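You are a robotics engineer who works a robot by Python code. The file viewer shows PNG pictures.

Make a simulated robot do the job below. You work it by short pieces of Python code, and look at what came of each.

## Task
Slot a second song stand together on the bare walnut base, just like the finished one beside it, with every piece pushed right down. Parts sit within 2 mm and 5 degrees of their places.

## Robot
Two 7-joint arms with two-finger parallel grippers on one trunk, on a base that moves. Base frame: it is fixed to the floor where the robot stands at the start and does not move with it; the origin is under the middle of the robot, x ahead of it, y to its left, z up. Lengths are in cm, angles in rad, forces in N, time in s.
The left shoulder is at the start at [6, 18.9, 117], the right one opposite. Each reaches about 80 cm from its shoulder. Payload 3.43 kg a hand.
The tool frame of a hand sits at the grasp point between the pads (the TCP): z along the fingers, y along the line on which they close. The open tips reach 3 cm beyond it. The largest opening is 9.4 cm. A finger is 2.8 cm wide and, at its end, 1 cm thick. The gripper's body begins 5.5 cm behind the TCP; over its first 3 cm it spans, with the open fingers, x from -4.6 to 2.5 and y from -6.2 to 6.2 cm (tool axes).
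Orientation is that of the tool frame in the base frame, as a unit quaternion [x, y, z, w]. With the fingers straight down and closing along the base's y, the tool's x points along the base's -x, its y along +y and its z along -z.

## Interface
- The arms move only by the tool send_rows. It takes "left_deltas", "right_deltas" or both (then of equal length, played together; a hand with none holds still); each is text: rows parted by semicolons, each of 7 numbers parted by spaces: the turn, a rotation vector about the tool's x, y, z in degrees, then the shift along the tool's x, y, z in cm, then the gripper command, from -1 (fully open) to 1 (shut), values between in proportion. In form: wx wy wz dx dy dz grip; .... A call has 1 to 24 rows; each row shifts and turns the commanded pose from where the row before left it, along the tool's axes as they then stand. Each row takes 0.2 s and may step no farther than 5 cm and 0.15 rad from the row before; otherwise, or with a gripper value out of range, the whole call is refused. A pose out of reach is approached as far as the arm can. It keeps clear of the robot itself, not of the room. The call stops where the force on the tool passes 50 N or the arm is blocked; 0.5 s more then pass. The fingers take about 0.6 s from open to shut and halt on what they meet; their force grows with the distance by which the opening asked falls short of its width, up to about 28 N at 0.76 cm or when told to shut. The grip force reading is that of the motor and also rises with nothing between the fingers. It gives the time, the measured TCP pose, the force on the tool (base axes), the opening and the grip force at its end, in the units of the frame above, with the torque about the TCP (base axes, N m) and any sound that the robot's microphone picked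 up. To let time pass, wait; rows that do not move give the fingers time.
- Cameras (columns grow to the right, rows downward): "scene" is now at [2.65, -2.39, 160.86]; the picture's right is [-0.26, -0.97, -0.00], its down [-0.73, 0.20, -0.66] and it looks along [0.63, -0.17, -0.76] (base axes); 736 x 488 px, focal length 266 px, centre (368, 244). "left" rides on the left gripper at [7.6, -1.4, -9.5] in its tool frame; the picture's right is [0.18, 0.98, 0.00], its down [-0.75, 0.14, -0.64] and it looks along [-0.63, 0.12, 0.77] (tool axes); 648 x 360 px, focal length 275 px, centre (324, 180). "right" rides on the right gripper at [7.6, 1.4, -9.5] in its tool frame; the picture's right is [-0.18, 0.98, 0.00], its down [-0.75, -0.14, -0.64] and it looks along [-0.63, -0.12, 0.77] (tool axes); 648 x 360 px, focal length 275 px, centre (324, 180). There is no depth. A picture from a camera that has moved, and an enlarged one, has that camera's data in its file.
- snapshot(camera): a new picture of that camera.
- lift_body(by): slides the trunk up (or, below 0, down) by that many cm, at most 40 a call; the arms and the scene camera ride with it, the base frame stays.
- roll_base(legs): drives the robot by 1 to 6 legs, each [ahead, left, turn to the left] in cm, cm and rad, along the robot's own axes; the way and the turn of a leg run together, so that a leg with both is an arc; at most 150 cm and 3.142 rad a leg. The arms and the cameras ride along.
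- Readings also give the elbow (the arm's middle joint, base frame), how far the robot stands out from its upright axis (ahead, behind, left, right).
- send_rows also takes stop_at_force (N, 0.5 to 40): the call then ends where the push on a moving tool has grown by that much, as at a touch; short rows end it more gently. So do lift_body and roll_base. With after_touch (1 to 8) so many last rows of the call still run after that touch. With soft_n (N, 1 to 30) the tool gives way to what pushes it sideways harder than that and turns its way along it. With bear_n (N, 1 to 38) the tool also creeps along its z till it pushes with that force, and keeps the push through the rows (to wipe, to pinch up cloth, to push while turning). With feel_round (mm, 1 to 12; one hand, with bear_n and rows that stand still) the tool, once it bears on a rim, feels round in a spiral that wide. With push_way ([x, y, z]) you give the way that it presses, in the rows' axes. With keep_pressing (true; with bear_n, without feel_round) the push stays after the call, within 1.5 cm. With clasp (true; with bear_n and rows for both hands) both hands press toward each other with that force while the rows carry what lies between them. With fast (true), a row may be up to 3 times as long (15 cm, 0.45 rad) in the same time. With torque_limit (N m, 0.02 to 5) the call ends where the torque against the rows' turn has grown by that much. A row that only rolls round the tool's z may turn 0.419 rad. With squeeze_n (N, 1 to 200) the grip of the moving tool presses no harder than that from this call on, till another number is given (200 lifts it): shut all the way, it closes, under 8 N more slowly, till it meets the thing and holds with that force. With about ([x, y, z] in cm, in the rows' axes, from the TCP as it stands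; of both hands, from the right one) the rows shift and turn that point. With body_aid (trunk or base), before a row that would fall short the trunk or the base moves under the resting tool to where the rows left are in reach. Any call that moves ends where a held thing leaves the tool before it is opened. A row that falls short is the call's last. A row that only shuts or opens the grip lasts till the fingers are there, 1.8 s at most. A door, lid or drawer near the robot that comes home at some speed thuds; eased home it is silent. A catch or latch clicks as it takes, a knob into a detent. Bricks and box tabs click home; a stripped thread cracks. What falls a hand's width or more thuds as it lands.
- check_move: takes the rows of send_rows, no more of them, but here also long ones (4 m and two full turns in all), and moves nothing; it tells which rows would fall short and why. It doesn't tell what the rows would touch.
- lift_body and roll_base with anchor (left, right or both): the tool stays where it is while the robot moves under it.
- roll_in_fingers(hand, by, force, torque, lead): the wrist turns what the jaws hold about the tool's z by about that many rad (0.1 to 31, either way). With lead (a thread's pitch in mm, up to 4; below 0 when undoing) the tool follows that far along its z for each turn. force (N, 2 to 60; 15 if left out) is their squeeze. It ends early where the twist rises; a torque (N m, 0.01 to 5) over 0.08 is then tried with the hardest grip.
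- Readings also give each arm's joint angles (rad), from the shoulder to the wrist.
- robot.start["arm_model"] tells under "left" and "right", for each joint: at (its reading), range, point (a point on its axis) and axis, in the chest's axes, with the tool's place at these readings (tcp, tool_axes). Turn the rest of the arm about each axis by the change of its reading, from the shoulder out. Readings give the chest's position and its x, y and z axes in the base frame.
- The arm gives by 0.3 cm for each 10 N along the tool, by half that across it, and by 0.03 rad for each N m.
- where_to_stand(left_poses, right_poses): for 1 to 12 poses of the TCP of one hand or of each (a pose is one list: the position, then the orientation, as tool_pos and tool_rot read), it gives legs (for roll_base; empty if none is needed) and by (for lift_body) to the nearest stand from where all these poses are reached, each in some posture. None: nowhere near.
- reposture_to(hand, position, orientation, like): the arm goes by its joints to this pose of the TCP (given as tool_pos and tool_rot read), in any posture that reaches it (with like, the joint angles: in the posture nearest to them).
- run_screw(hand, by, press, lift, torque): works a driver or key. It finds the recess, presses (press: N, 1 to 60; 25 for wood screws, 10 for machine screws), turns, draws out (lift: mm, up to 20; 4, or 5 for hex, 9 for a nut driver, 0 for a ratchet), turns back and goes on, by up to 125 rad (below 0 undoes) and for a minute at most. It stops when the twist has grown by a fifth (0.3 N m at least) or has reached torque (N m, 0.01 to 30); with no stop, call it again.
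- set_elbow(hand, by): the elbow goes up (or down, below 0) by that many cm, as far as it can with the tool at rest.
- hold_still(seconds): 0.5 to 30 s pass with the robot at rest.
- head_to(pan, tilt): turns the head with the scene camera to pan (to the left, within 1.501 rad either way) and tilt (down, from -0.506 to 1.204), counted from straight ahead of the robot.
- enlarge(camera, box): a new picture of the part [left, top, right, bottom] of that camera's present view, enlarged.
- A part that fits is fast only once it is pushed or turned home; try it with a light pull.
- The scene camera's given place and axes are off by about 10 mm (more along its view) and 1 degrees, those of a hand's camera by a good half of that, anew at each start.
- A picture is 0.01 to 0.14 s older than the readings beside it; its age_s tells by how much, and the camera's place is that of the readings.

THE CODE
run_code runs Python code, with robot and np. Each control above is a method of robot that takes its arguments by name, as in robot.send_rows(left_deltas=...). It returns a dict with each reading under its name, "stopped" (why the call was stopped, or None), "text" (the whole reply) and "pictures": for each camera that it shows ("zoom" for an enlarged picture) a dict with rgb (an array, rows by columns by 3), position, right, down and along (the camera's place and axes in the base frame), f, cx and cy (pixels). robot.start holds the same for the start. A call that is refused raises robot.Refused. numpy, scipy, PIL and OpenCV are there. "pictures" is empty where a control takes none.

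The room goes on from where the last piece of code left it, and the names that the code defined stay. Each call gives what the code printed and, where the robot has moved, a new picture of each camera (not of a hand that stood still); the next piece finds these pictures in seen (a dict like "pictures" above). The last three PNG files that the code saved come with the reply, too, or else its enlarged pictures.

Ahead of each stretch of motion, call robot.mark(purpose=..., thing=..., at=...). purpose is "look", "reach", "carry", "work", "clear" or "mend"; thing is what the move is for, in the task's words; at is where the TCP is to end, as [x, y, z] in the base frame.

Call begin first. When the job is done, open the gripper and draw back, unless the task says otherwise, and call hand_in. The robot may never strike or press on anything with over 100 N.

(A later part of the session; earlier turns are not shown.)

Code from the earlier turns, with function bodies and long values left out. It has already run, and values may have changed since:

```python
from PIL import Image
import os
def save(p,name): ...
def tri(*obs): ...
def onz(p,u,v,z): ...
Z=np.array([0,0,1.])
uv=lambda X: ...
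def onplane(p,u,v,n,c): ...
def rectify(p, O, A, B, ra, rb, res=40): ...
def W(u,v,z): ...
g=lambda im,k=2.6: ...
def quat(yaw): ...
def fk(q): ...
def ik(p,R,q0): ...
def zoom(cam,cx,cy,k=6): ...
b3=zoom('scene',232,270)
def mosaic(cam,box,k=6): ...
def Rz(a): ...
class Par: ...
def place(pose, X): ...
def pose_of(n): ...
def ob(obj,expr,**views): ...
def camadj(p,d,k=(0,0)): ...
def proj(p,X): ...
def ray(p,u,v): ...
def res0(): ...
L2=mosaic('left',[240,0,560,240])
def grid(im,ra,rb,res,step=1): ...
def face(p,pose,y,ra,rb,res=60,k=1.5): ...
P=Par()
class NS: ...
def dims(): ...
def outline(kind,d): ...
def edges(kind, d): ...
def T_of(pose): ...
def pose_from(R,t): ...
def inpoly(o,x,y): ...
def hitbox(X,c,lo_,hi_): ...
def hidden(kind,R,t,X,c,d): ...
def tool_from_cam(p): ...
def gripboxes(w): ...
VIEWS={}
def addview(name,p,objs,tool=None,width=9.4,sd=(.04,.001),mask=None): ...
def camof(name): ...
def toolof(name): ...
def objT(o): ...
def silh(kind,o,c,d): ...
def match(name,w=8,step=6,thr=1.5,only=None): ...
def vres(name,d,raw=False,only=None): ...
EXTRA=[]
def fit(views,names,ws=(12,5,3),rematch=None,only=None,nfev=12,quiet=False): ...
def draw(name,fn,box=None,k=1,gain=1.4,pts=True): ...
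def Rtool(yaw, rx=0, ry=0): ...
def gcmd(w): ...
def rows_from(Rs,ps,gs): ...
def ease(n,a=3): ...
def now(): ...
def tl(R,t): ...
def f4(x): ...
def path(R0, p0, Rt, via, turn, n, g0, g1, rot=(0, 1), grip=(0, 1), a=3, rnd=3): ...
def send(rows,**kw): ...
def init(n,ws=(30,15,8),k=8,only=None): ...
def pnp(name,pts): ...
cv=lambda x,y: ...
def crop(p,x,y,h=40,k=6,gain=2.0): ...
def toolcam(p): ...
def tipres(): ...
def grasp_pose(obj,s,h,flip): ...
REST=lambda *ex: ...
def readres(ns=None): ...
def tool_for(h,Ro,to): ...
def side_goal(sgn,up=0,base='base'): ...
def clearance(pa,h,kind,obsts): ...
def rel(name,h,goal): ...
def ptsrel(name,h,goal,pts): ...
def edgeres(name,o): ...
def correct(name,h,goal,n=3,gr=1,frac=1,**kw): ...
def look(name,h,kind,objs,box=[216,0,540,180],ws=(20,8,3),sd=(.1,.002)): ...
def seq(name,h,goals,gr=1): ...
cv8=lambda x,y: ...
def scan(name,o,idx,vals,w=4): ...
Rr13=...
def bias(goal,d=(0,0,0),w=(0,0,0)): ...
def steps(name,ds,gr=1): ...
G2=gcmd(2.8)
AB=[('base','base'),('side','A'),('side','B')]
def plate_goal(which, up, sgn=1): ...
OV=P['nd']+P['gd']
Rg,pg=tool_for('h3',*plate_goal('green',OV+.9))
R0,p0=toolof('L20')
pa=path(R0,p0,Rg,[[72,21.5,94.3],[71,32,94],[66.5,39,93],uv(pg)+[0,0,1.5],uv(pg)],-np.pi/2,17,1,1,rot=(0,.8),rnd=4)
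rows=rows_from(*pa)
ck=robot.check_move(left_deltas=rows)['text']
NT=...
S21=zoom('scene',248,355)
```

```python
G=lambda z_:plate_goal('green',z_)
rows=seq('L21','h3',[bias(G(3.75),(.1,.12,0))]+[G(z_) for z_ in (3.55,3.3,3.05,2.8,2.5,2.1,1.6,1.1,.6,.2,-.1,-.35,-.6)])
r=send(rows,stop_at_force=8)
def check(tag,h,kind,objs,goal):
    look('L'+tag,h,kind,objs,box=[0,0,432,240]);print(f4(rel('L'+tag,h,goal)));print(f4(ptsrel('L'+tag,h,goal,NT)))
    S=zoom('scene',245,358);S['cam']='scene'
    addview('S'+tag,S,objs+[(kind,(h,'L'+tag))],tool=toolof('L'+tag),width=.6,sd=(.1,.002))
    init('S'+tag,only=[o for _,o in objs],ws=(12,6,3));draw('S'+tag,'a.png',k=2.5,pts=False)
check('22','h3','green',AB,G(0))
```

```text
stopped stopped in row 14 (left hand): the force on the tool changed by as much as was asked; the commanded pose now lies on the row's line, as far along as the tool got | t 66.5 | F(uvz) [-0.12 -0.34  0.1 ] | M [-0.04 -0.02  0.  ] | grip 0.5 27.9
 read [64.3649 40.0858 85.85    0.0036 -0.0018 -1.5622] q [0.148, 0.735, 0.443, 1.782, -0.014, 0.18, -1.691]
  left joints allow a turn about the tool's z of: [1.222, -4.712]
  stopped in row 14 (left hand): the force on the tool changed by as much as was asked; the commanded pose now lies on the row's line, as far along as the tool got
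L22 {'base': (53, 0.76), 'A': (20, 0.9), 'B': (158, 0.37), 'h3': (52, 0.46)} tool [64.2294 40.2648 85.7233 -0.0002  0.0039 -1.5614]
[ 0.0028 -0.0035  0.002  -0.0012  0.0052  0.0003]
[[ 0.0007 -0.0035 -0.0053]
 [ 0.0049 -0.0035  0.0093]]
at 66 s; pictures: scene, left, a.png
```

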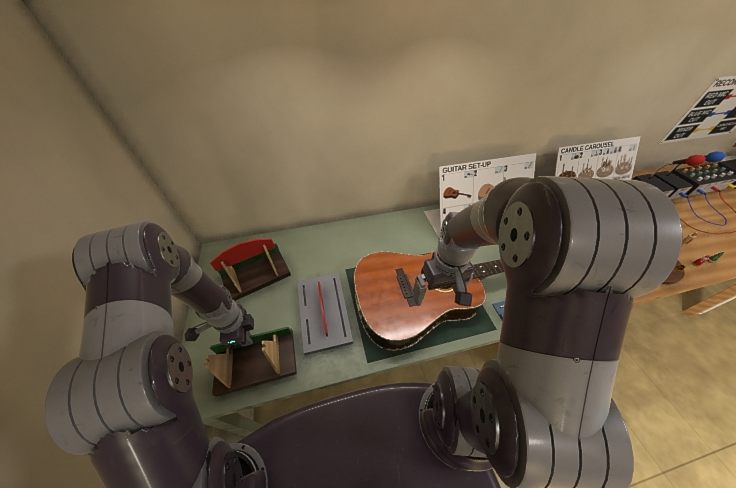

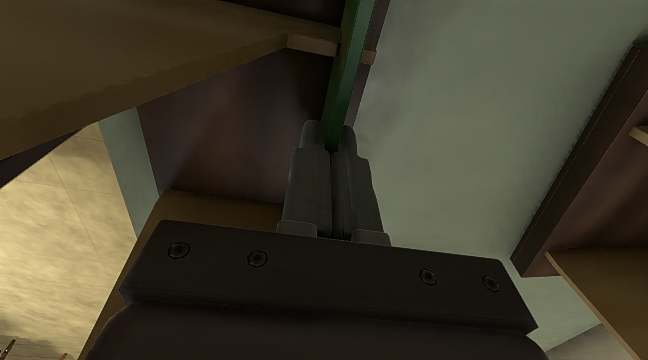

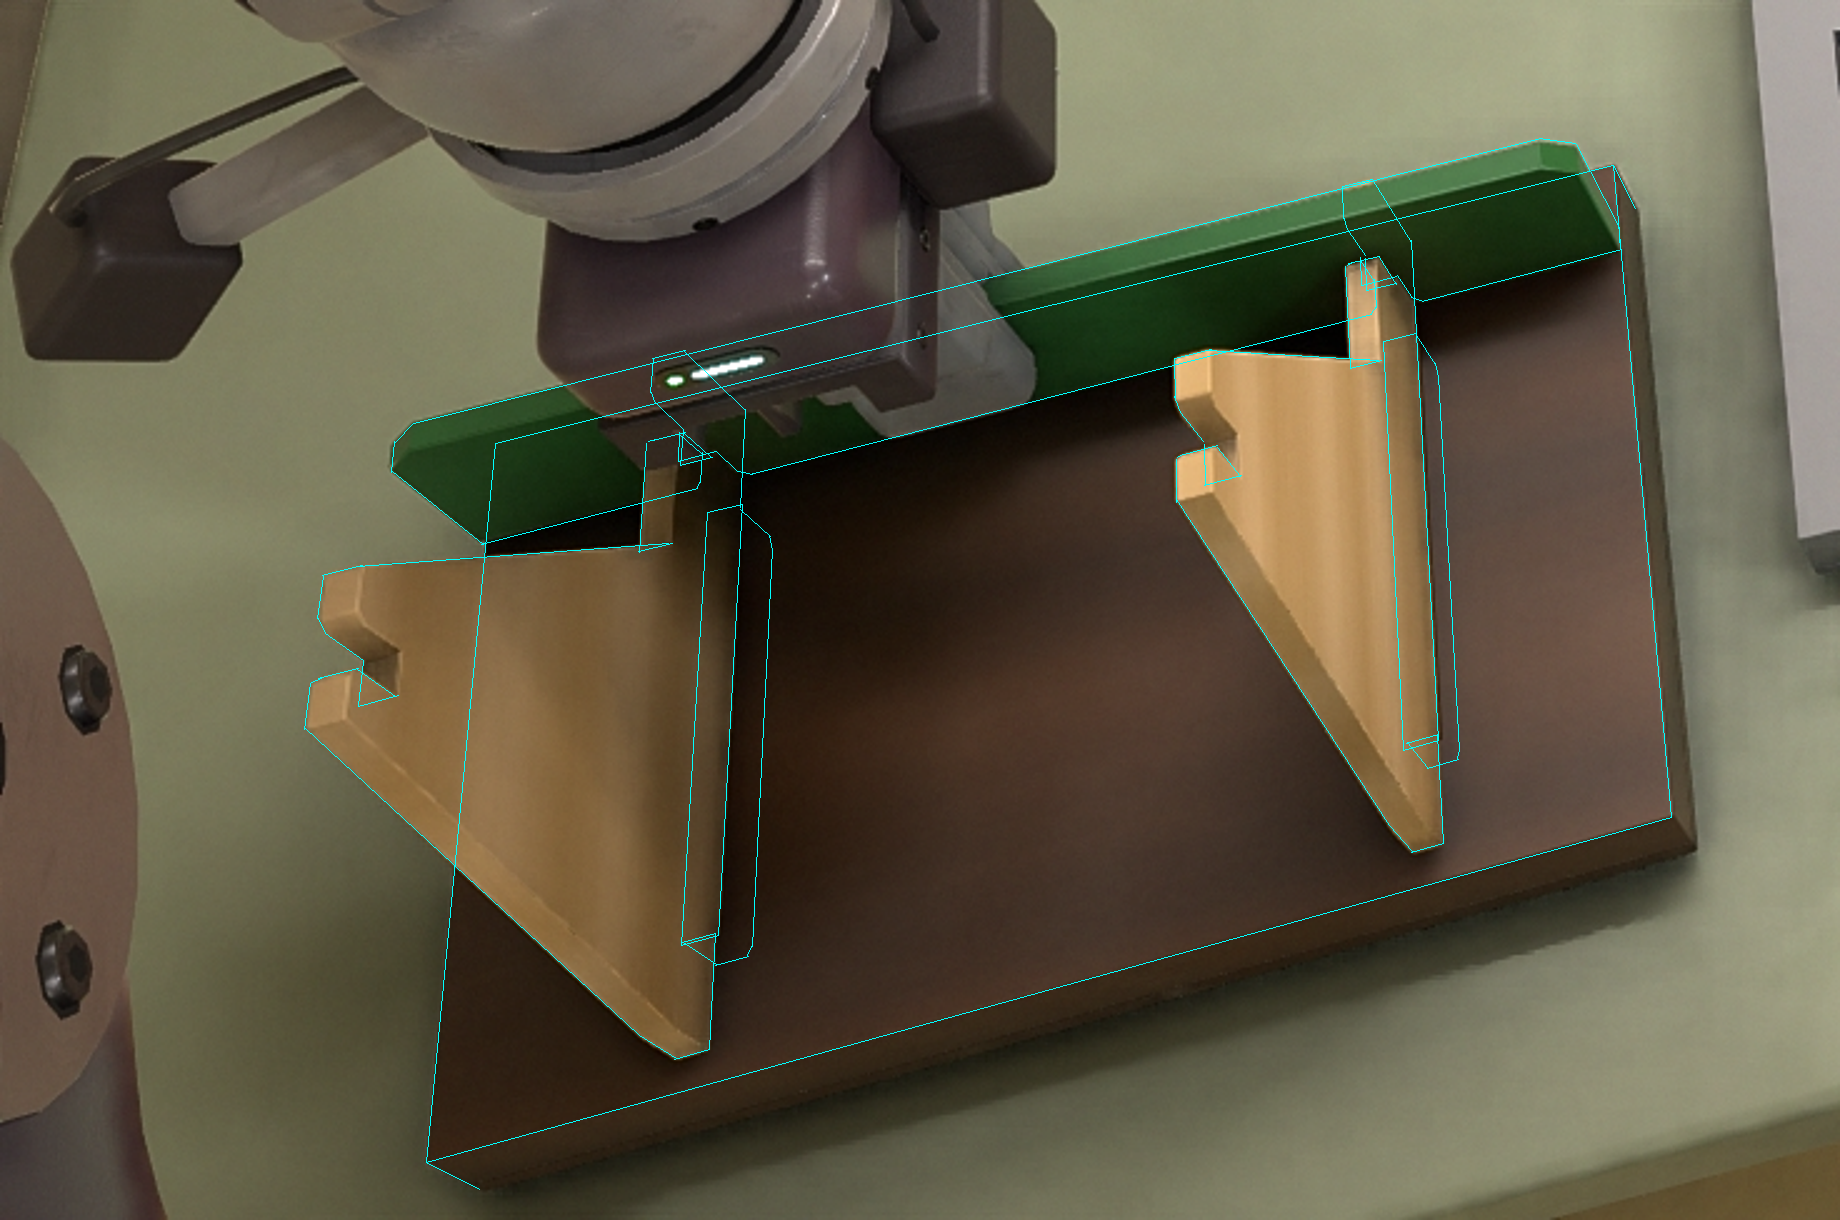

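```python
b3['cam']='scene'
P.add('mb',[92,39.4,P['zt'],0,0,.28],[3,3,.01,1e-4,1e-4,.1])
c=camof('L2');qa,qb=uv(onz(c,601,1022,P['zt'])),uv(onz(c,1297,964,P['zt']));dd=qb-qa;ym=np.arctan2(-dd[0],dd[1]);print(np.linalg.norm(dd)/2,ym)
P.v['mb'][:]=np.r_[(qa+qb)/2+P['bu']*np.array([np.cos(ym),np.sin(ym),0]),0,0,ym];P.m['mb']=P.v['mb'].copy()
P.add('mz',[.17,12.0],[.5,.5])
_pose_of=pose_of
def pose_of(n):
    if n in('mA','mB'):return pose_from(*side_goal(-1 if n=='mA' else 1,0,'mb'))
    if n in('mg','mr'):
        R,t=T_of(P['mb']);return pose_from(R@Rz(np.pi/2),t+R@np.array([-P['nG'],0,P['mz'][0]] if n=='mg' else [-P['nR'],0,P['mz'][1]]))
    return _pose_of(n)
MO=[('base','mb'),('side','mA'),('side','mB'),('green','mg'),('red','mr')]
Sm=mosaic('scene',[190,232,312,394]);addview('Sm',Sm,MO+AB,tool=toolof('L22'),width=.6,sd=(.1,.002));P.v['n_Sm']=P.v['n_S22'].copy()
addview('Lm',L2,MO+[('side','s2')],width=9.4);P.v['n_Lm']=P.v['n_L2'].copy()
addview('Rm',Rr13,MO+[('side',('h2','L13'))],tool=toolof('L13'),width=.9,mask=lambda x,y:y>595+1.15*x);P.v['n_Rm']=P.v['n_Rr13'].copy()
EXTRA[:]=[];P.sd['n_Sm']*=8
fit(['Sm','Lm','Rm'],['mb','mz','n_Sm'],ws=(10,5,3),only=[o for _,o in MO+AB]);P.show()
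print('my lip bottom over base',pose_from(*objT(('h3','L22')))[2]-P['zt'],'model red apex',P['mz'][1]+P['rA'])
for n in('Sm','Lm','Rm'):
    for o in('mg','mr'):
        try:edgeres(n,o)
        except Exception as e:pass
draw('Sm','a.png',box=(60,0,736,460),k=2.5)
```

```text
11.068955334109523 0.28818861512572896
Sm {'mb': (66, 0.06), 'mA': (40, 0.34), 'mB': (3, 0.37), 'mg': (5, 0.45), 'mr': (98, 0.66), 'base': (119, 0.47), 'A': (59, 0.28), 'B': (54, 0.25)}
Lm {'mb': (83, 0.31), 'mA': (79, 0.45), 'mg': (12, 0.06), 'mr': (44, 0.68)}
Rm {'mb': (35, 0.22), 'mA': (1, 0.83), 'mg': (25, 0.12)}
mb [91.3366 39.1152 80.2871 -0.     -0.      0.2882] +- [0.0102 0.0059 0.0084 0.0001 0.0001 0.0007]
mz [-0.089  11.8964] +- [0.0173 0.0125]
n_Sm [-0.1271 -0.2884  0.5695 -0.0028 -0.0015 -0.0028] +- [0.0502 0.0581 0.0259 0.0006 0.0005 0.0005]
my lip bottom over base 0.1739725637294498 model red apex 19.296394414893847
mg {17: (5, 0.45)}
mr {0: (6, 0.74), 6: (37, 0.82), 18: (7, 0.14), 34: (17, 0.4), 35: (17, 0.33), 36: (14, 0.52)}
mg {17: (12, -0.02)}
mr {0: (13, 1.62), 6: (31, -0.59)}
mg {33: (12, 0.01), 34: (1, -3.13), 35: (12, 0.15)}
at 66 s; pictures: a.png
```

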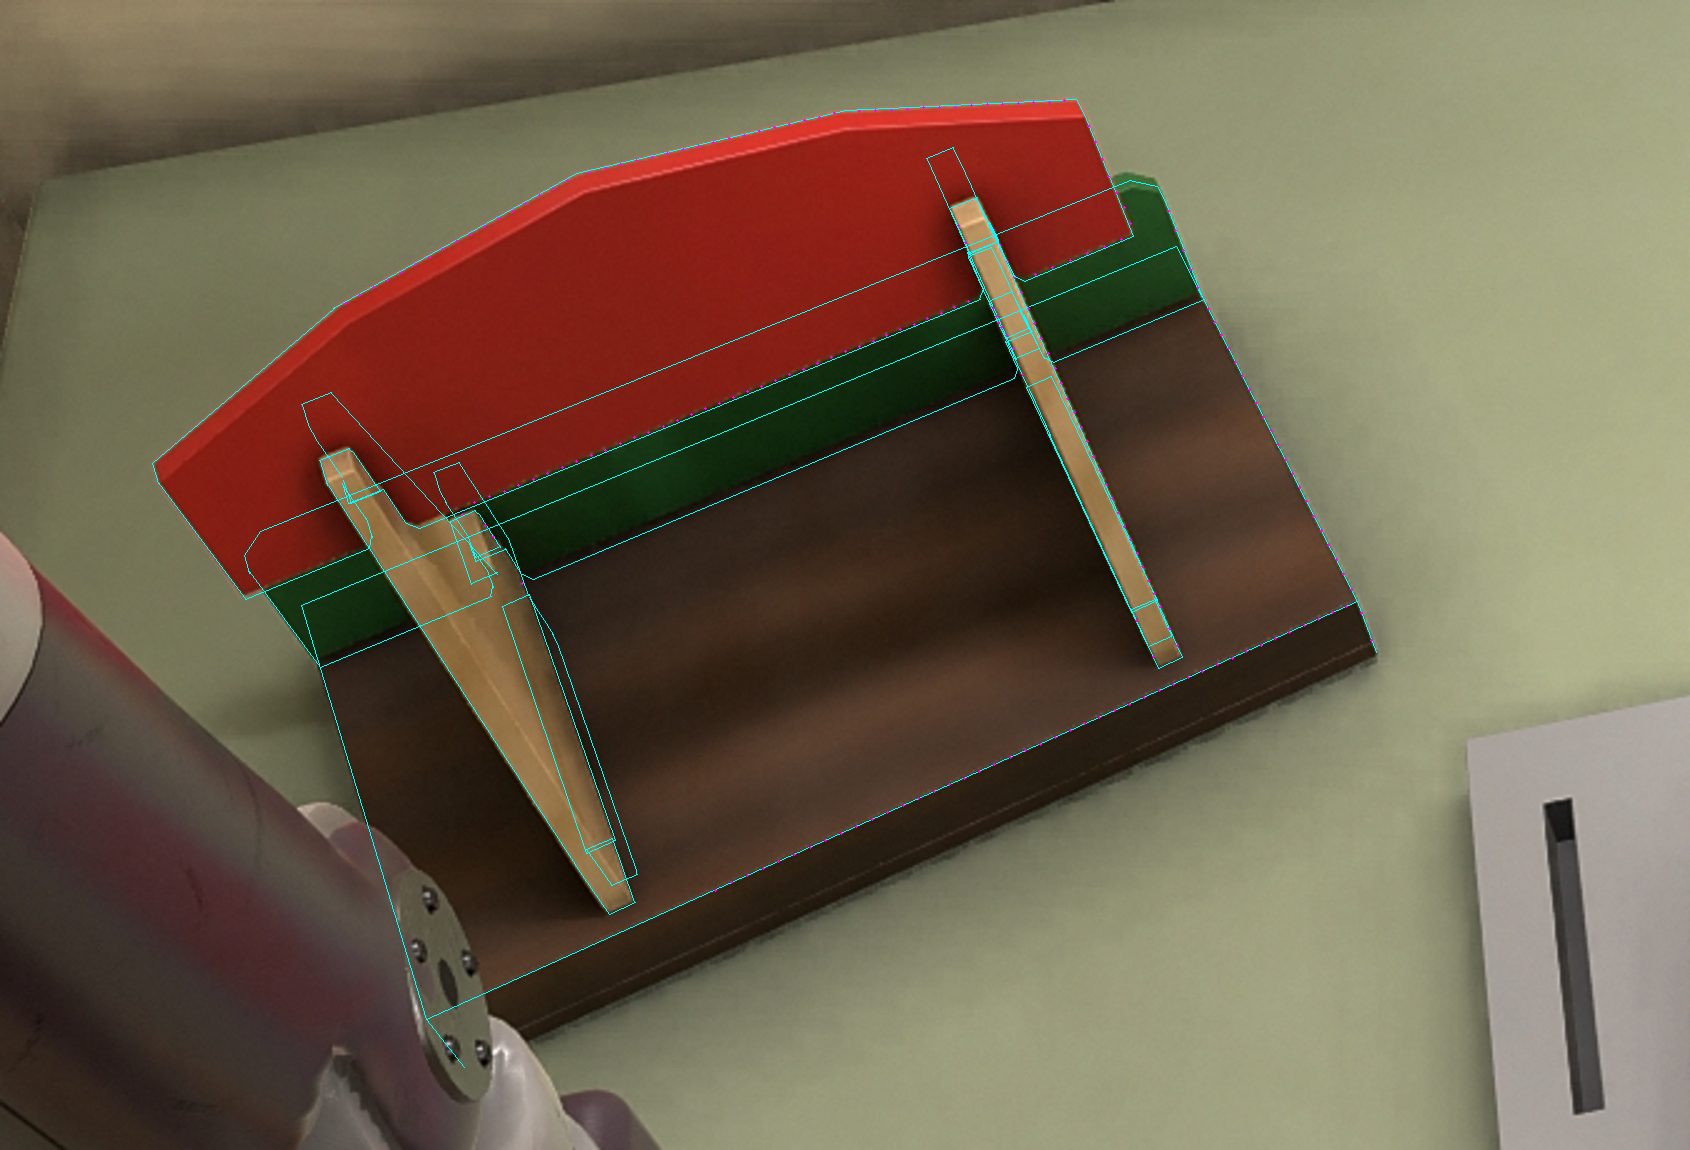

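```python
P.v['mz'][0]=.174
draw('Sm','a.png',box=(460,40,600,180),k=6,pts=False,gain=2);draw('Lm','b.png',box=(590,1220,790,1420),k=4.2,pts=False,gain=2);draw('Rm','c.png',box=(270,850,470,1050),k=4.2,pts=False,gain=2)
Image.fromarray(np.hstack([np.array(Image.open(n+'.png')) for n in 'abc'])).resize((1890,630),Image.LANCZOS).save('d.png')
for n in 'abc':os.remove(n+'.png')
fit(['Sm','Lm','Rm'],['mz'],ws=(2.5,),only=[o for _,o in MO]);P.show()
```

```text
Sm {'mb': (67, 0.07), 'mA': (40, 0.34), 'mB': (3, 0.42), 'mg': (48, 0.44), 'mr': (98, 0.42), 'base': (119, 0.47), 'A': (59, 0.28), 'B': (54, 0.25)}
Lm {'mb': (84, 0.32), 'mA': (81, 0.45), 'mg': (61, 2.71), 'mr': (44, 0.18)}
Rm {'mb': (35, 0.22), 'mA': (1, 0.82), 'mg': (27, 0.22)}
mz [ 0.2323 11.8785] +- [0.0104 0.0068]
at 66 s; pictures: d.png
```

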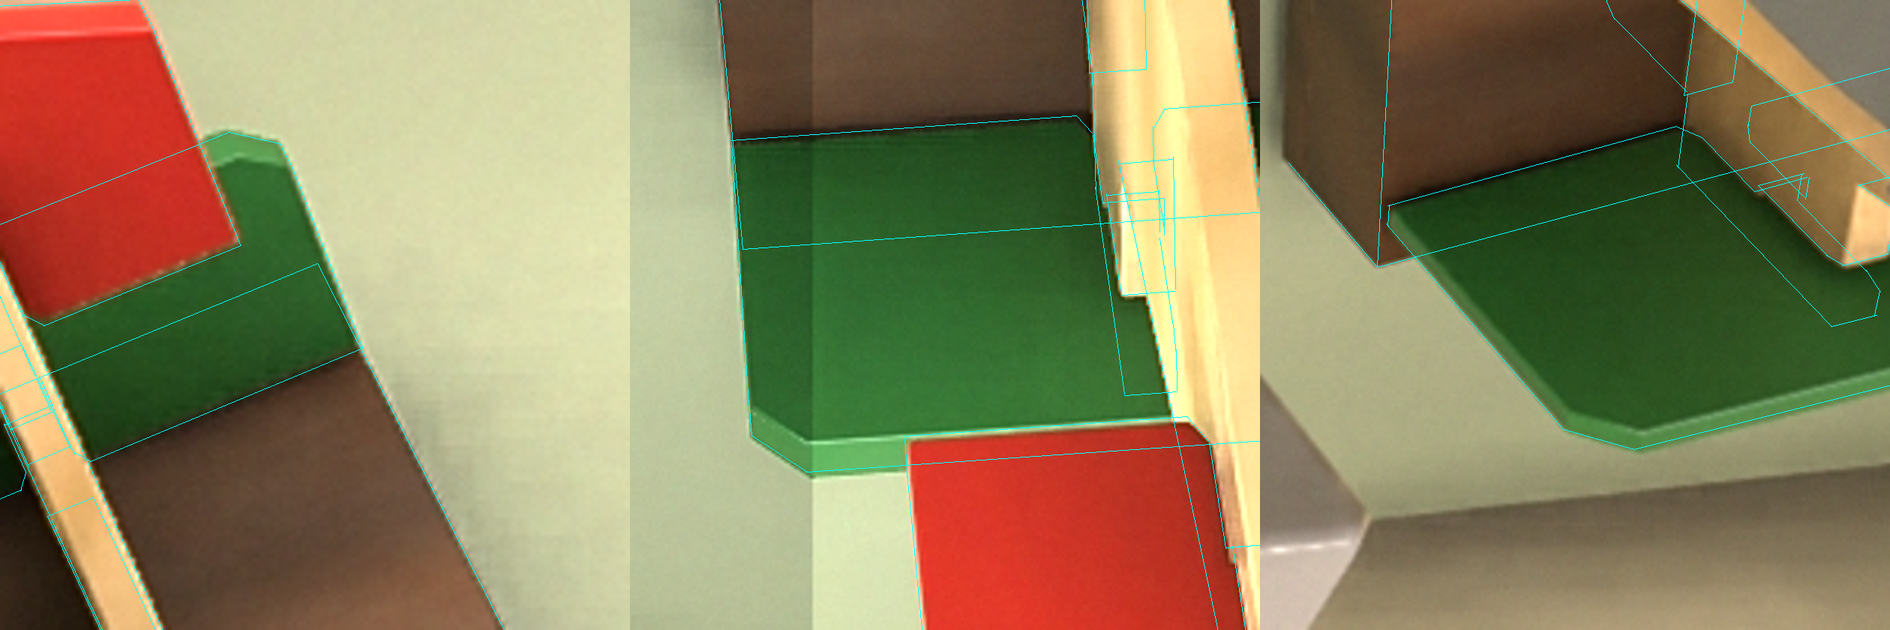

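```python
P.add('Gn',pose_from(*objT(('h3','L22'))),[.2,.2,.2,.03,.01,.01])
R0,p0=toolof('L22');a0=uv(p0)
Rg,pg=grasp_pose('rd',-1.2,P['rA']+.58,False);print(uv(pg))
robot.mark(purpose='clear',thing='green front lip',at=list(p0+[0,0,4.5]))
r=send('0 0 0 0 0 0 %.3f; '%G2+rows_from(*path(R0,p0,R0,[a0+[0,0,4.5]],0,3,G2,G2,a=1.5)))
p0=p0+[0,0,4.5]
robot.mark(purpose='reach',thing='red back board in the rack',at=list(pg))
pa=path(R0,p0,Rg,[[66,37.5,93.5],[69,22,93.5],uv(pg)+[0,0,4.2]],np.pi/2,13,G2,G2,rnd=5)
print(np.array([uv(x) for x in pa[1]]).T)
rows=rows_from(*pa)
ck=robot.check_move(left_deltas=rows)['text'];print(ck)
if 'every row' in ck and r['stopped'] is None:
    r=send(rows)
    look('L23',None,None,[('rack','rack'),('red','rd'),('base','base'),('side','A'),('green','Gn')],box=[216,0,648,240],ws=(30,15,8,3))
    draw('L23','a.png',k=.7)
```

```text
[69.19 17.21 85.94]
stopped None | t 68.1 | F(uvz) [-0.16  0.38  1.5 ] | M [0.01 0.02 0.  ] | grip 2.82 0.1
 read [64.4171 39.8498 90.28    0.0036 -0.0018 -1.5622] q [0.141, 0.614, 0.412, 1.848, -0.01, 0.264, -1.688]
  left joints allow a turn about the tool's z of: [1.222, -4.712]
[[64.23 64.43 64.95 65.64 66.3  66.88 67.37 67.86 68.33 68.69 69.   69.13 69.18 69.19]
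 [40.26 39.96 39.14 37.48 35.29 32.94 30.42 27.89 25.38 22.98 20.65 18.76 17.63 17.21]
 [90.22 90.59 91.56 92.54 93.16 93.49 93.5  93.5  93.41 92.97 92.28 91.22 90.43 90.14]]
every row is in reach
stopped None | t 71.6 | F(uvz) [-0.28  0.04 -0.6 ] | M [-0.   -0.03  0.01] | grip 2.82 0.1
 read [68.9251 16.9742 90.17    0.0056 -0.0045 -0.0267] q [-0.428, 0.782, 0.307, 1.532, -0.016, 0.518, 0.424]
  left joints allow a turn about the tool's z of: [3.316, -2.618]
L23 {'rack': (66, 0.81), 'rd': (165, 0.26), 'base': (48, 1.57), 'A': (99, 0.69), 'Gn': (143, 0.59)} tool [69.0747 16.8081 90.1419  0.002   0.0008 -0.0236]
at 72 s; pictures: scene, left, a.png
```

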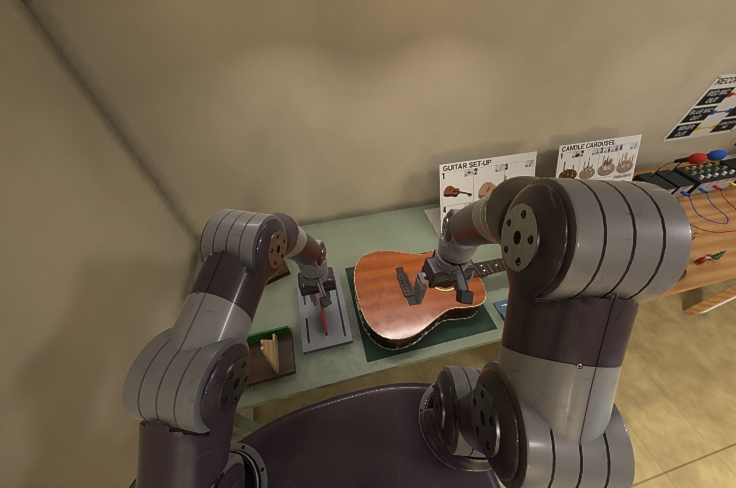

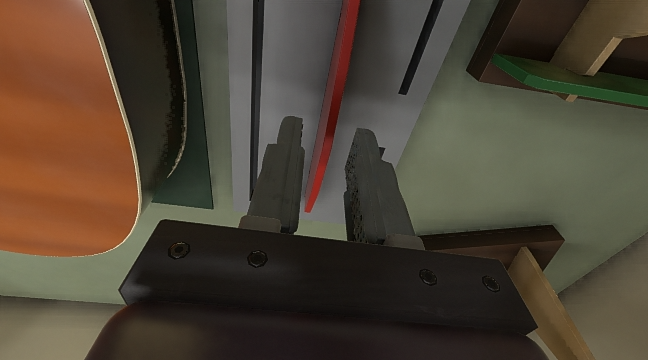

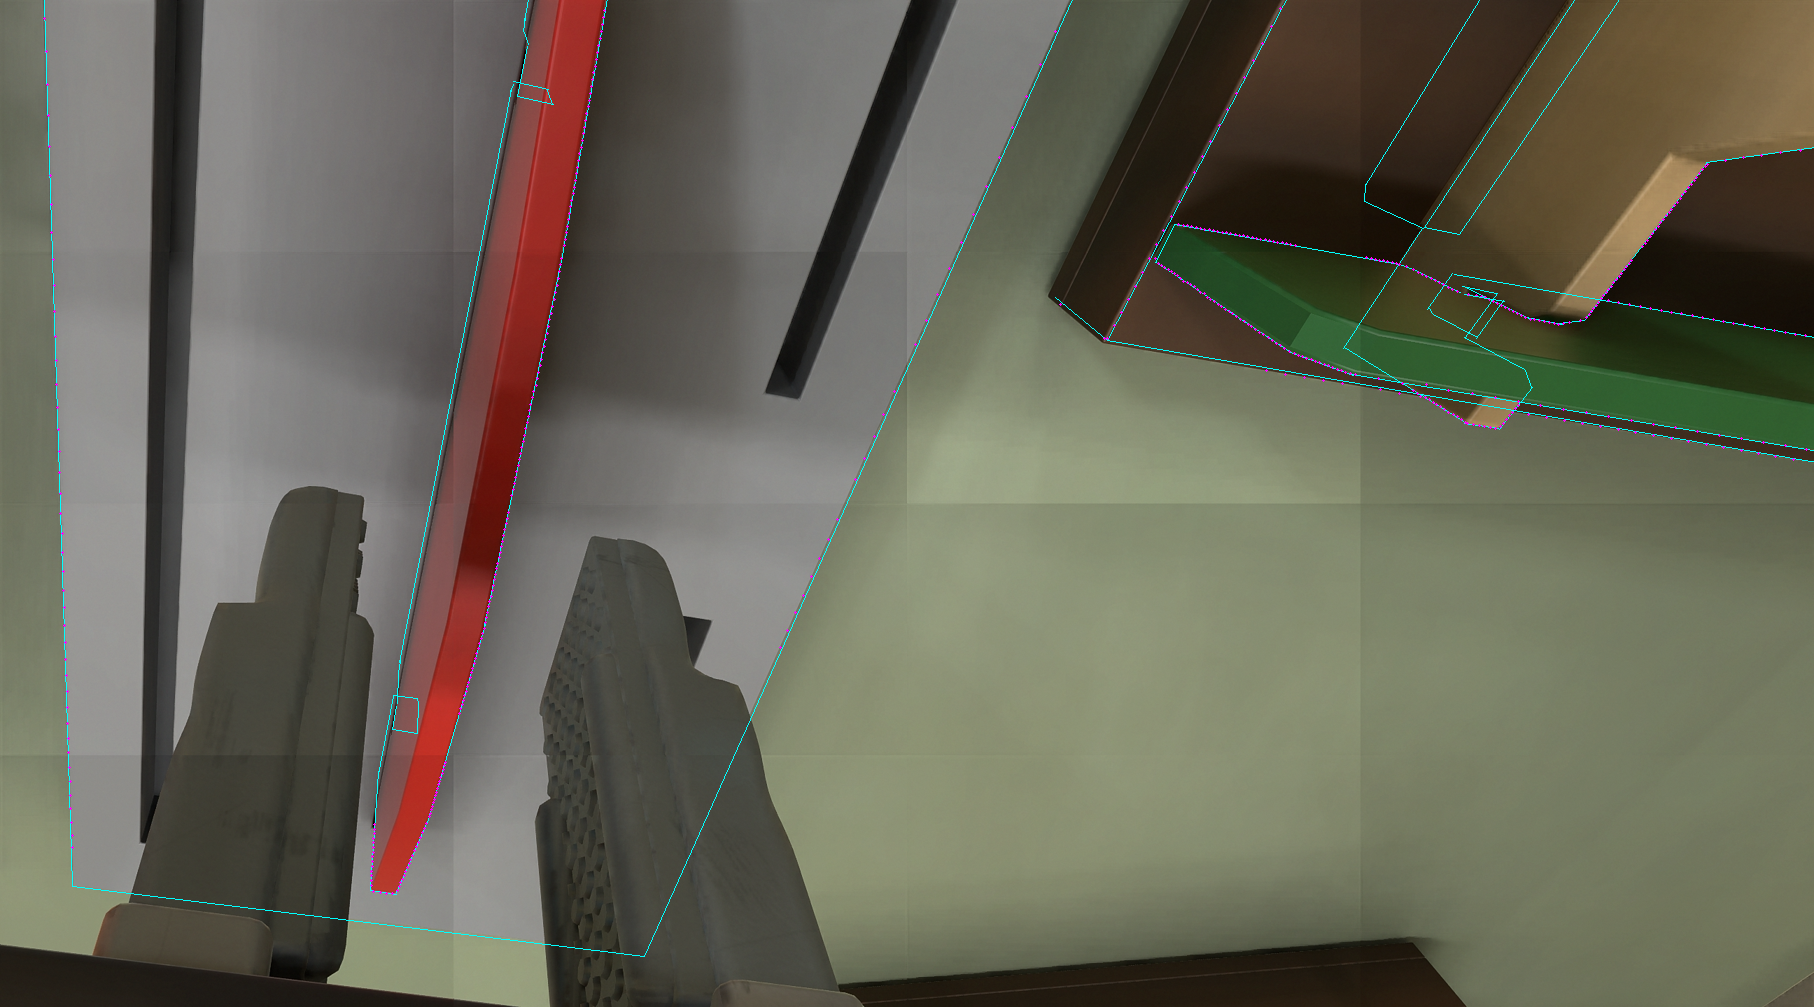

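```python
init('L23',only=['rack','rd'],ws=(4,3));R0,p0=toolof('L23');print(f4(tl(R0,p0)))
rows=rows_from(*path(R0,p0,Rg,[uv(pg)+[0,-.03,2],uv(pg)+[0,-.03,0]],0,5,G2,G2,a=2))+'; 0 0 0 0 0 0 1'
r=send(rows)
if r['stopped'] is None and .2<r['left_grip_width']<1.1 and np.linalg.norm(r['left_ft_force'])<6:
    robot.mark(purpose='carry',thing='red back board to the top notches of the two sides',at=list(W(55.95,40.1,100.2)))
    r=send(rows_from(*path(Rg,pg,Rg,[uv(pg)+[0,0,4]],0,5,1,1,a=2)))
    P.add('h4',[-1.2,0,-(P['rA']+.58),0,0,0],[.3,.03,.3,.004,.01,.004])
    look('L24','h4','red',[('rack','rack'),('base','base'),('side','A'),('green','Gn')],box=[216,0,648,240],ws=(30,15,6,3))
    Rr24=mosaic('right',[486,0,648,240],6)
    addview('Rr24',Rr24,[('rack','rack'),('red',('h4','L24'))],tool=toolof('L24'),width=.6,sd=(.1,.002),mask=VIEWS['Rr20']['mask'])
    init('Rr24',only=['rack'],ws=(20,8,3),k=2)
    draw('L24','a.png',k=.7);draw('Rr24','b.png')
    Image.fromarray(face(camof('Rr24'),pose_from(*objT(('h4','L24'))),.3,(-12,12),(-1,8),res=80,k=2)).save('c.png')
```

```text
[68.9021 16.7695 90.193   0.0061 -0.0049 -0.0237]
stopped None | t 73.4 | F(uvz) [-0.96  0.28  3.8 ] | M [-0.03  0.01  0.  ] | grip 0.5 27.7
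 read [68.9448 17.4642 86.04    0.0013  0.0025 -0.0241] q [-0.412, 0.883, 0.332, 1.471, 0.002, 0.454, 0.393]
  left joints allow a turn about the tool's z of: [3.316, -2.618]
stopped None | t 74.7 | F(uvz) [-0.1  0.3 -0.1] | M [-0.01  0.    0.02] | grip 0.5 28.0
 read [69.3829 17.3805 89.86    0.0007  0.0044 -0.0241] q [-0.408, 0.792, 0.311, 1.517, 0.002, 0.522, 0.389]
  left joints allow a turn about the tool's z of: [3.316, -2.618]
L24 {'rack': (70, 0.32), 'base': (44, 0.76), 'A': (107, 0.5), 'Gn': (158, 0.56), 'h4': (108, 2.02)} tool [69.5121 17.5349 89.8817 -0.0131  0.0055 -0.0232]
at 75 s; pictures: scene, left, a.png, b.png, c.png
```

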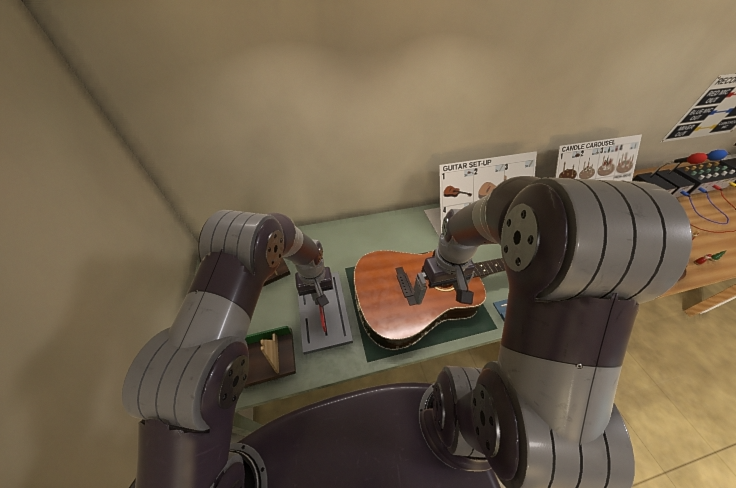

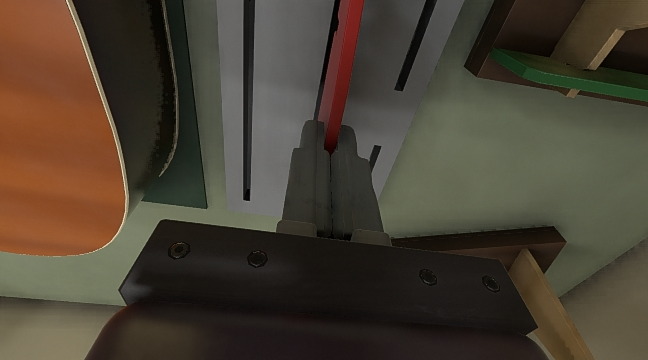

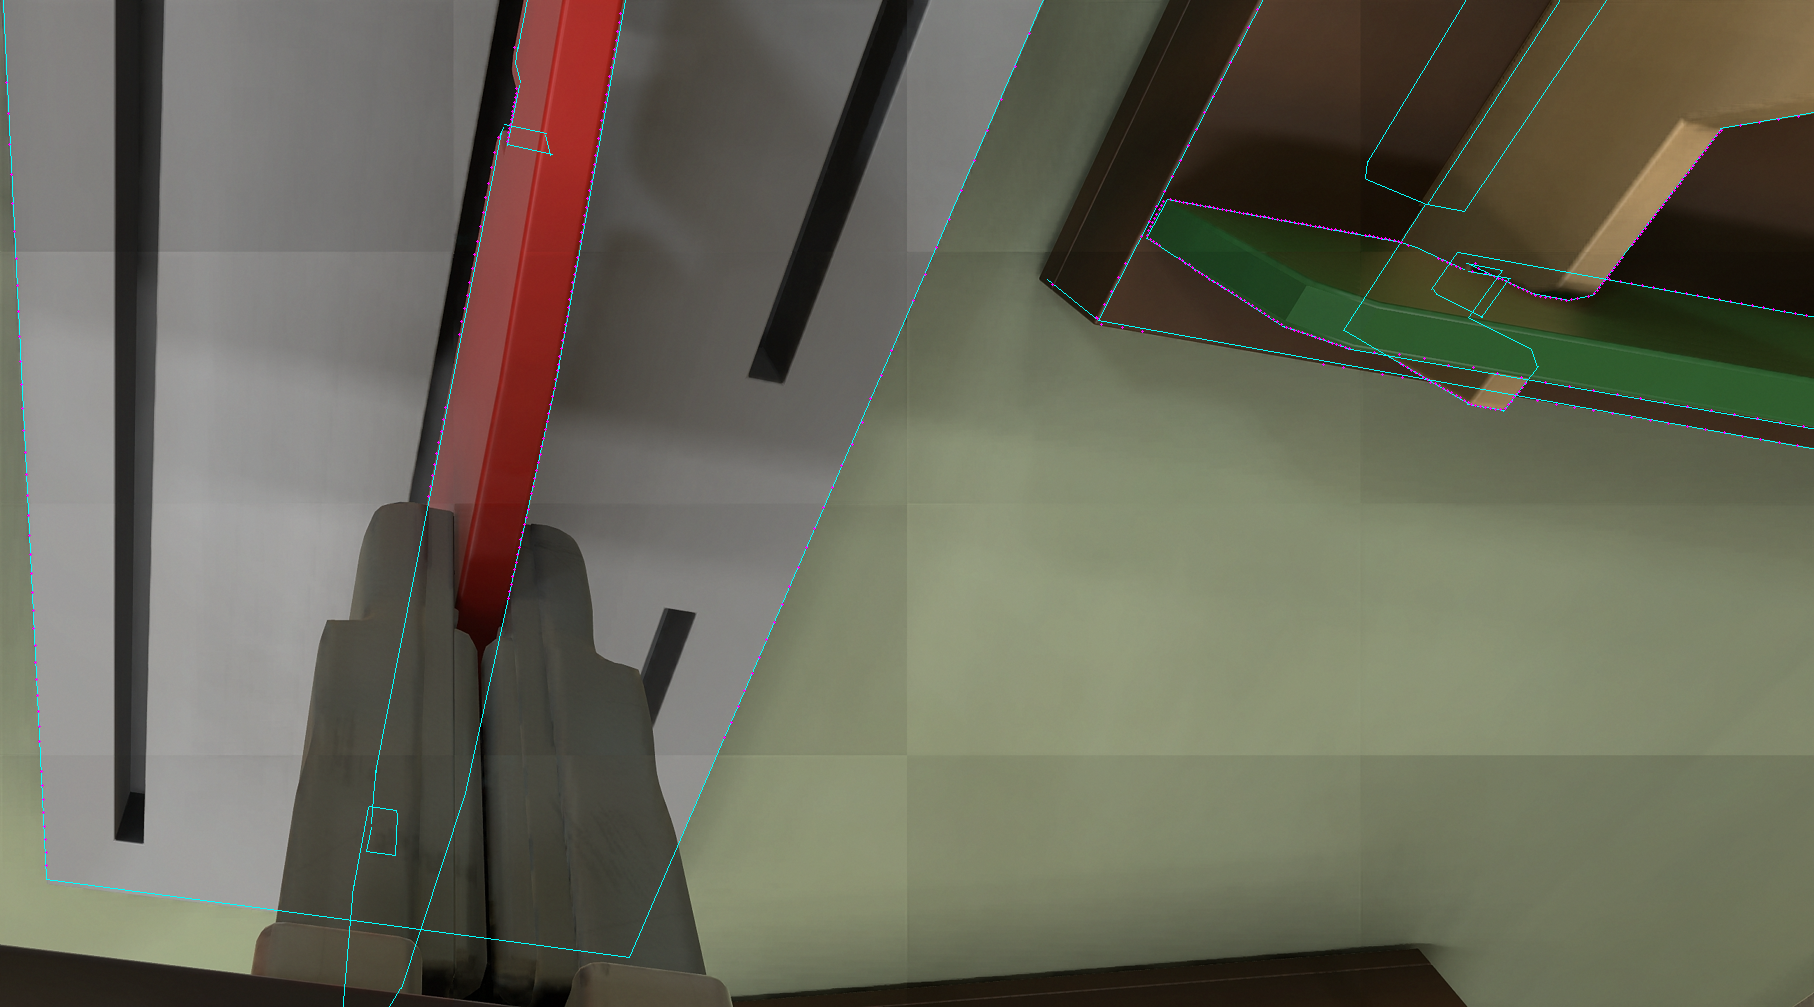

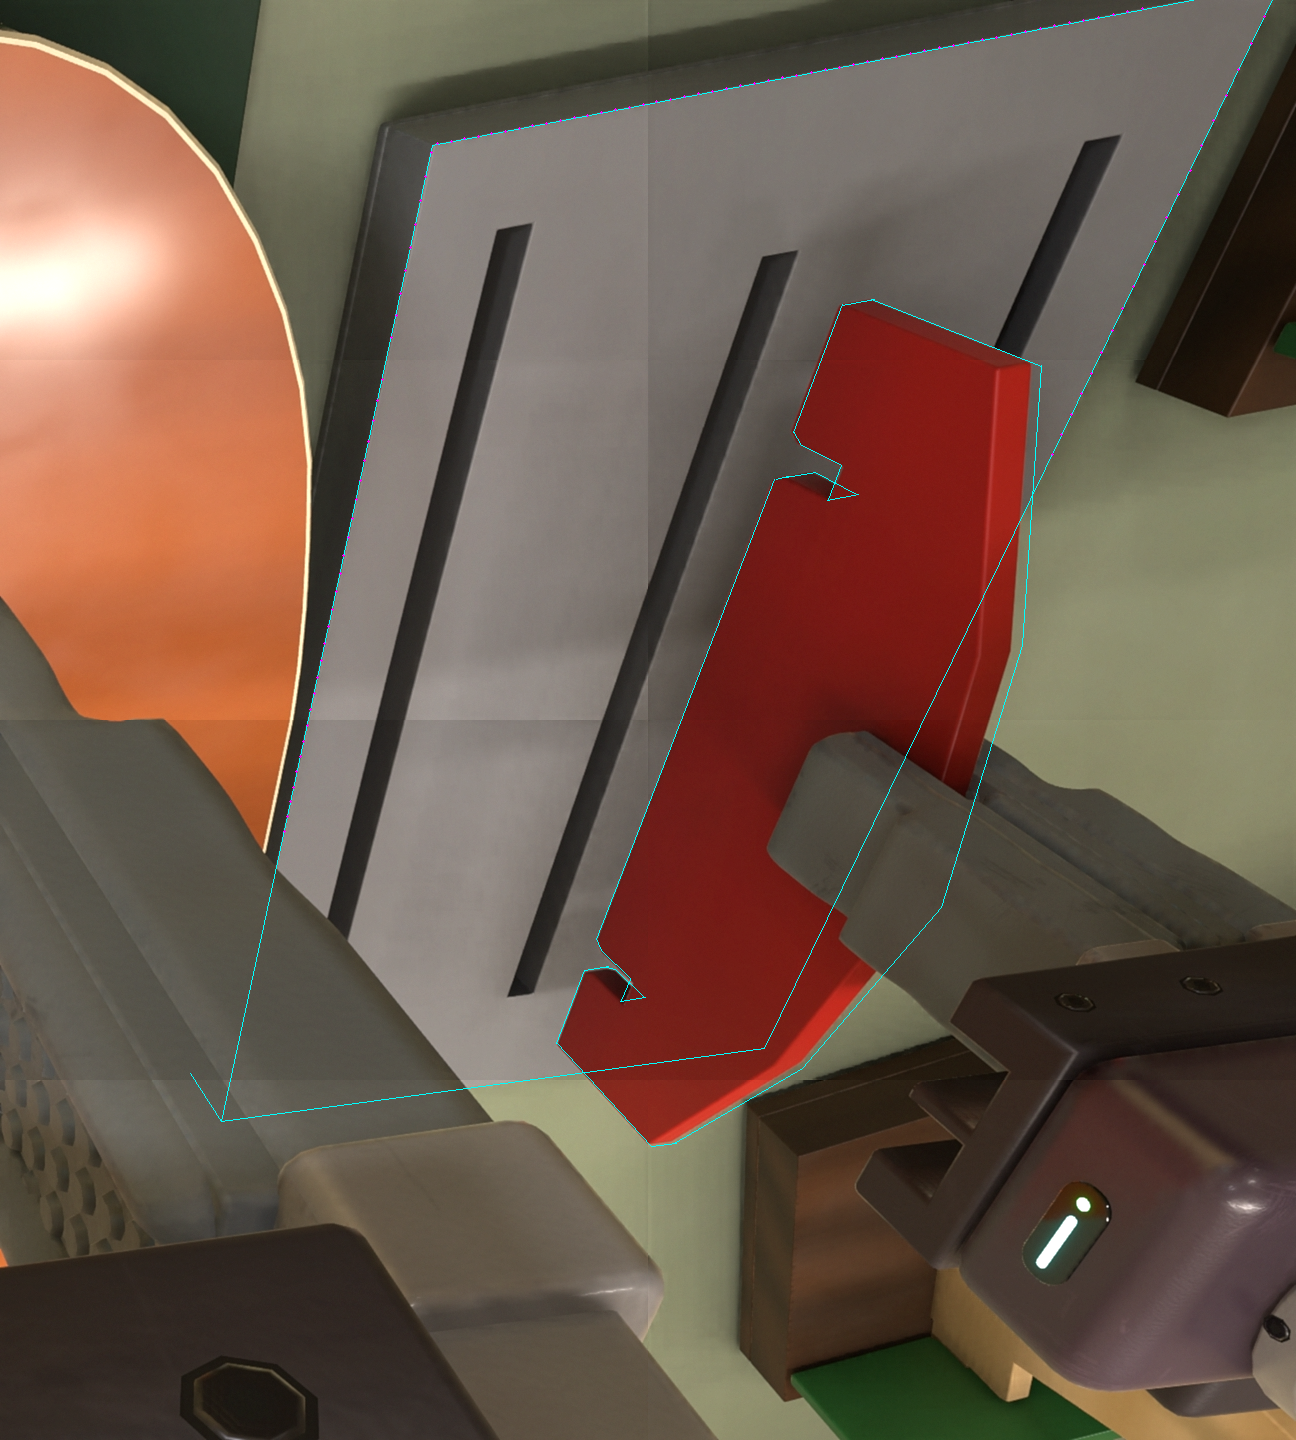

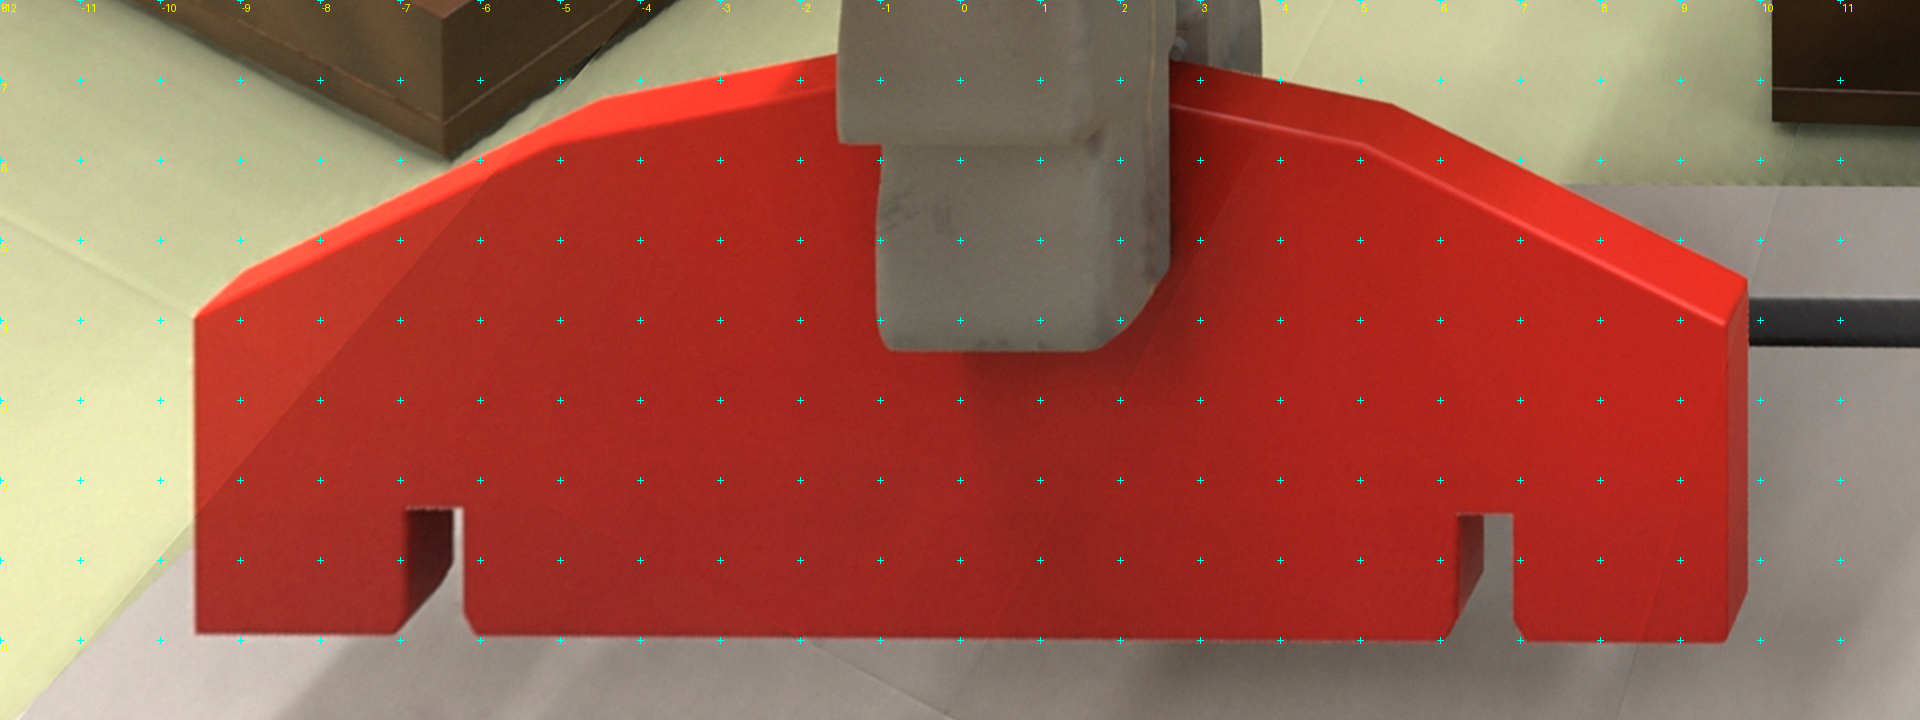

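```python
P.add('pd',1.6,.1)
for n in('rE','rN','rA'):P.add(n,P[n]-.12,.15)
P.v['n_L24'][:]=0
EXTRA[:]=[lambda:readres(['L24'])]
fit(['L24'],['n_L24'],ws=(20,8,3),only=['rack'],quiet=True)
fit(['L24','Rr24'],['h4','pd','rE','rN','rA','n_L24','n_Rr24'],ws=(12,6,3),only=[('h4','L24'),'rack']);P.show()
EXTRA[:]=[]
print(f4(tl(*toolof('L24'))))
edgeres('L24',('h4','L24'));edgeres('Rr24',('h4','L24'))
draw('L24','a.png',box=(640,0,1000,340),k=3,pts=True)
OV=P['nd']+P['pd']
G=lambda z_:plate_goal('red',z_)
print('goal bottom over base',G(0)[1][2]-P['zt'])
Rg,pg=tool_for('h4',*G(OV+1.0));print(f4(tl(Rg,pg)),OV)
R0,p0=toolof('L24')
pa=path(R0,p0,Rg,[[69.5,18,97],[67.5,26,106],[62,36.5,108],uv(pg)+[.3,-.2,2],uv(pg)],-np.pi/2,19,1,1,rot=(.1,.85),rnd=5)
rows=rows_from(*pa)
clearance(pa,'h4','red',[('rack','rack'),('green','Gn')]+AB)
print(robot.check_move(left_deltas=rows)['text'])
```

```text
L24 {'rack': (91, 0.27), 'base': (44, 1.64), 'A': (107, 6.74), 'Gn': (158, 9.16), 'h4': (129, 0.2)}
Rr24 {'rack': (109, 0.08), 'h4': (263, 0.2)}
h4 [-1.2612  0.0237 -7.845   0.0073  0.      0.0022] +- [0.0061 0.0047 0.0192 0.0007 0.0018 0.0007]
pd [1.5937] +- [0.0111]
rE [3.9993] +- [0.0123]
rN [6.1744] +- [0.0154]
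rA [7.2597] +- [0.0267]
n_L24 [-0.2613  0.0192 -0.0895  0.0007  0.0015 -0.    ] +- [0.0232 0.0205 0.0105 0.0008 0.0009 0.0007]
n_Rr24 [-0.0337  0.0528 -0.0754 -0.0015 -0.0004 -0.0012] +- [0.0302 0.0594 0.0502 0.0012 0.0008 0.0009]
[69.3779 17.3633 89.8532 -0.0002  0.0023 -0.0234]
('h4', 'L24') {6: (23, -0.05), 9: (13, 0.04), 10: (3, -0.26), 11: (2, -0.11), 12: (13, -0.09), 33: (42, -0.06), 34: (32, -0.19), 46: (1, 0.32)}
('h4', 'L24') {0: (11, -0.01), 3: (2, -0.65), 4: (5, -0.09), 5: (2, -0.08), 6: (54, 0.14), 7: (2, -0.5), 9: (4, 0.36), 10: (7, 0.23), 11: (2, 0.08), 12: (19, 0.06), 18: (17, 0.09), 27: (3, -0.01), 32: (23, 0.33), 33: (45, 0.42), 34: (23, -0.08), 35: (14, -0.4), 36: (19, 0.15), 39: (2, -0.25), 46: (3, 0.75), 51: (4, -0.08), 56: (2, -0.17)}
goal bottom over base 11.902000227069863
[ 55.9442  40.145  104.2833   0.0001  -0.0073  -1.5631] 3.253701200176992
rack [ 2.1  2.6  3.9  6.1  8.3 10.4 12.4 14.3 16.  17.3 18.3 19.  19.4 19.7 19.7 19.6 19.1 18.5 17.6 17.2]
Gn [10.5 10.4 10.3 10.   9.3  9.   9.   9.7 11.  12.2 13.3 13.9 14.4 14.6 14.7 15.  15.1 15.1 14.5 14.1]
base [10.5 10.5 10.8 11.2 11.3 11.7 12.6 13.9 15.6 16.9 17.9 18.6 19.  19.3 19.3 19.1 18.4 17.7 16.6 16.2]
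A [14.8 14.8 14.6 14.1 12.6 10.7  8.6  6.5  5.1  4.7  5.6  7.   7.7  7.5  6.6  5.1  3.7  2.7  1.9  1.4]
B [27.9 27.9 27.8 27.3 25.7 23.7 21.5 19.1 16.7 14.4 12.1 10.   8.   6.6  5.5  4.7  3.6  2.7  1.8  1.4]
every row is in reach
at 75 s; pictures: scene, a.png
```

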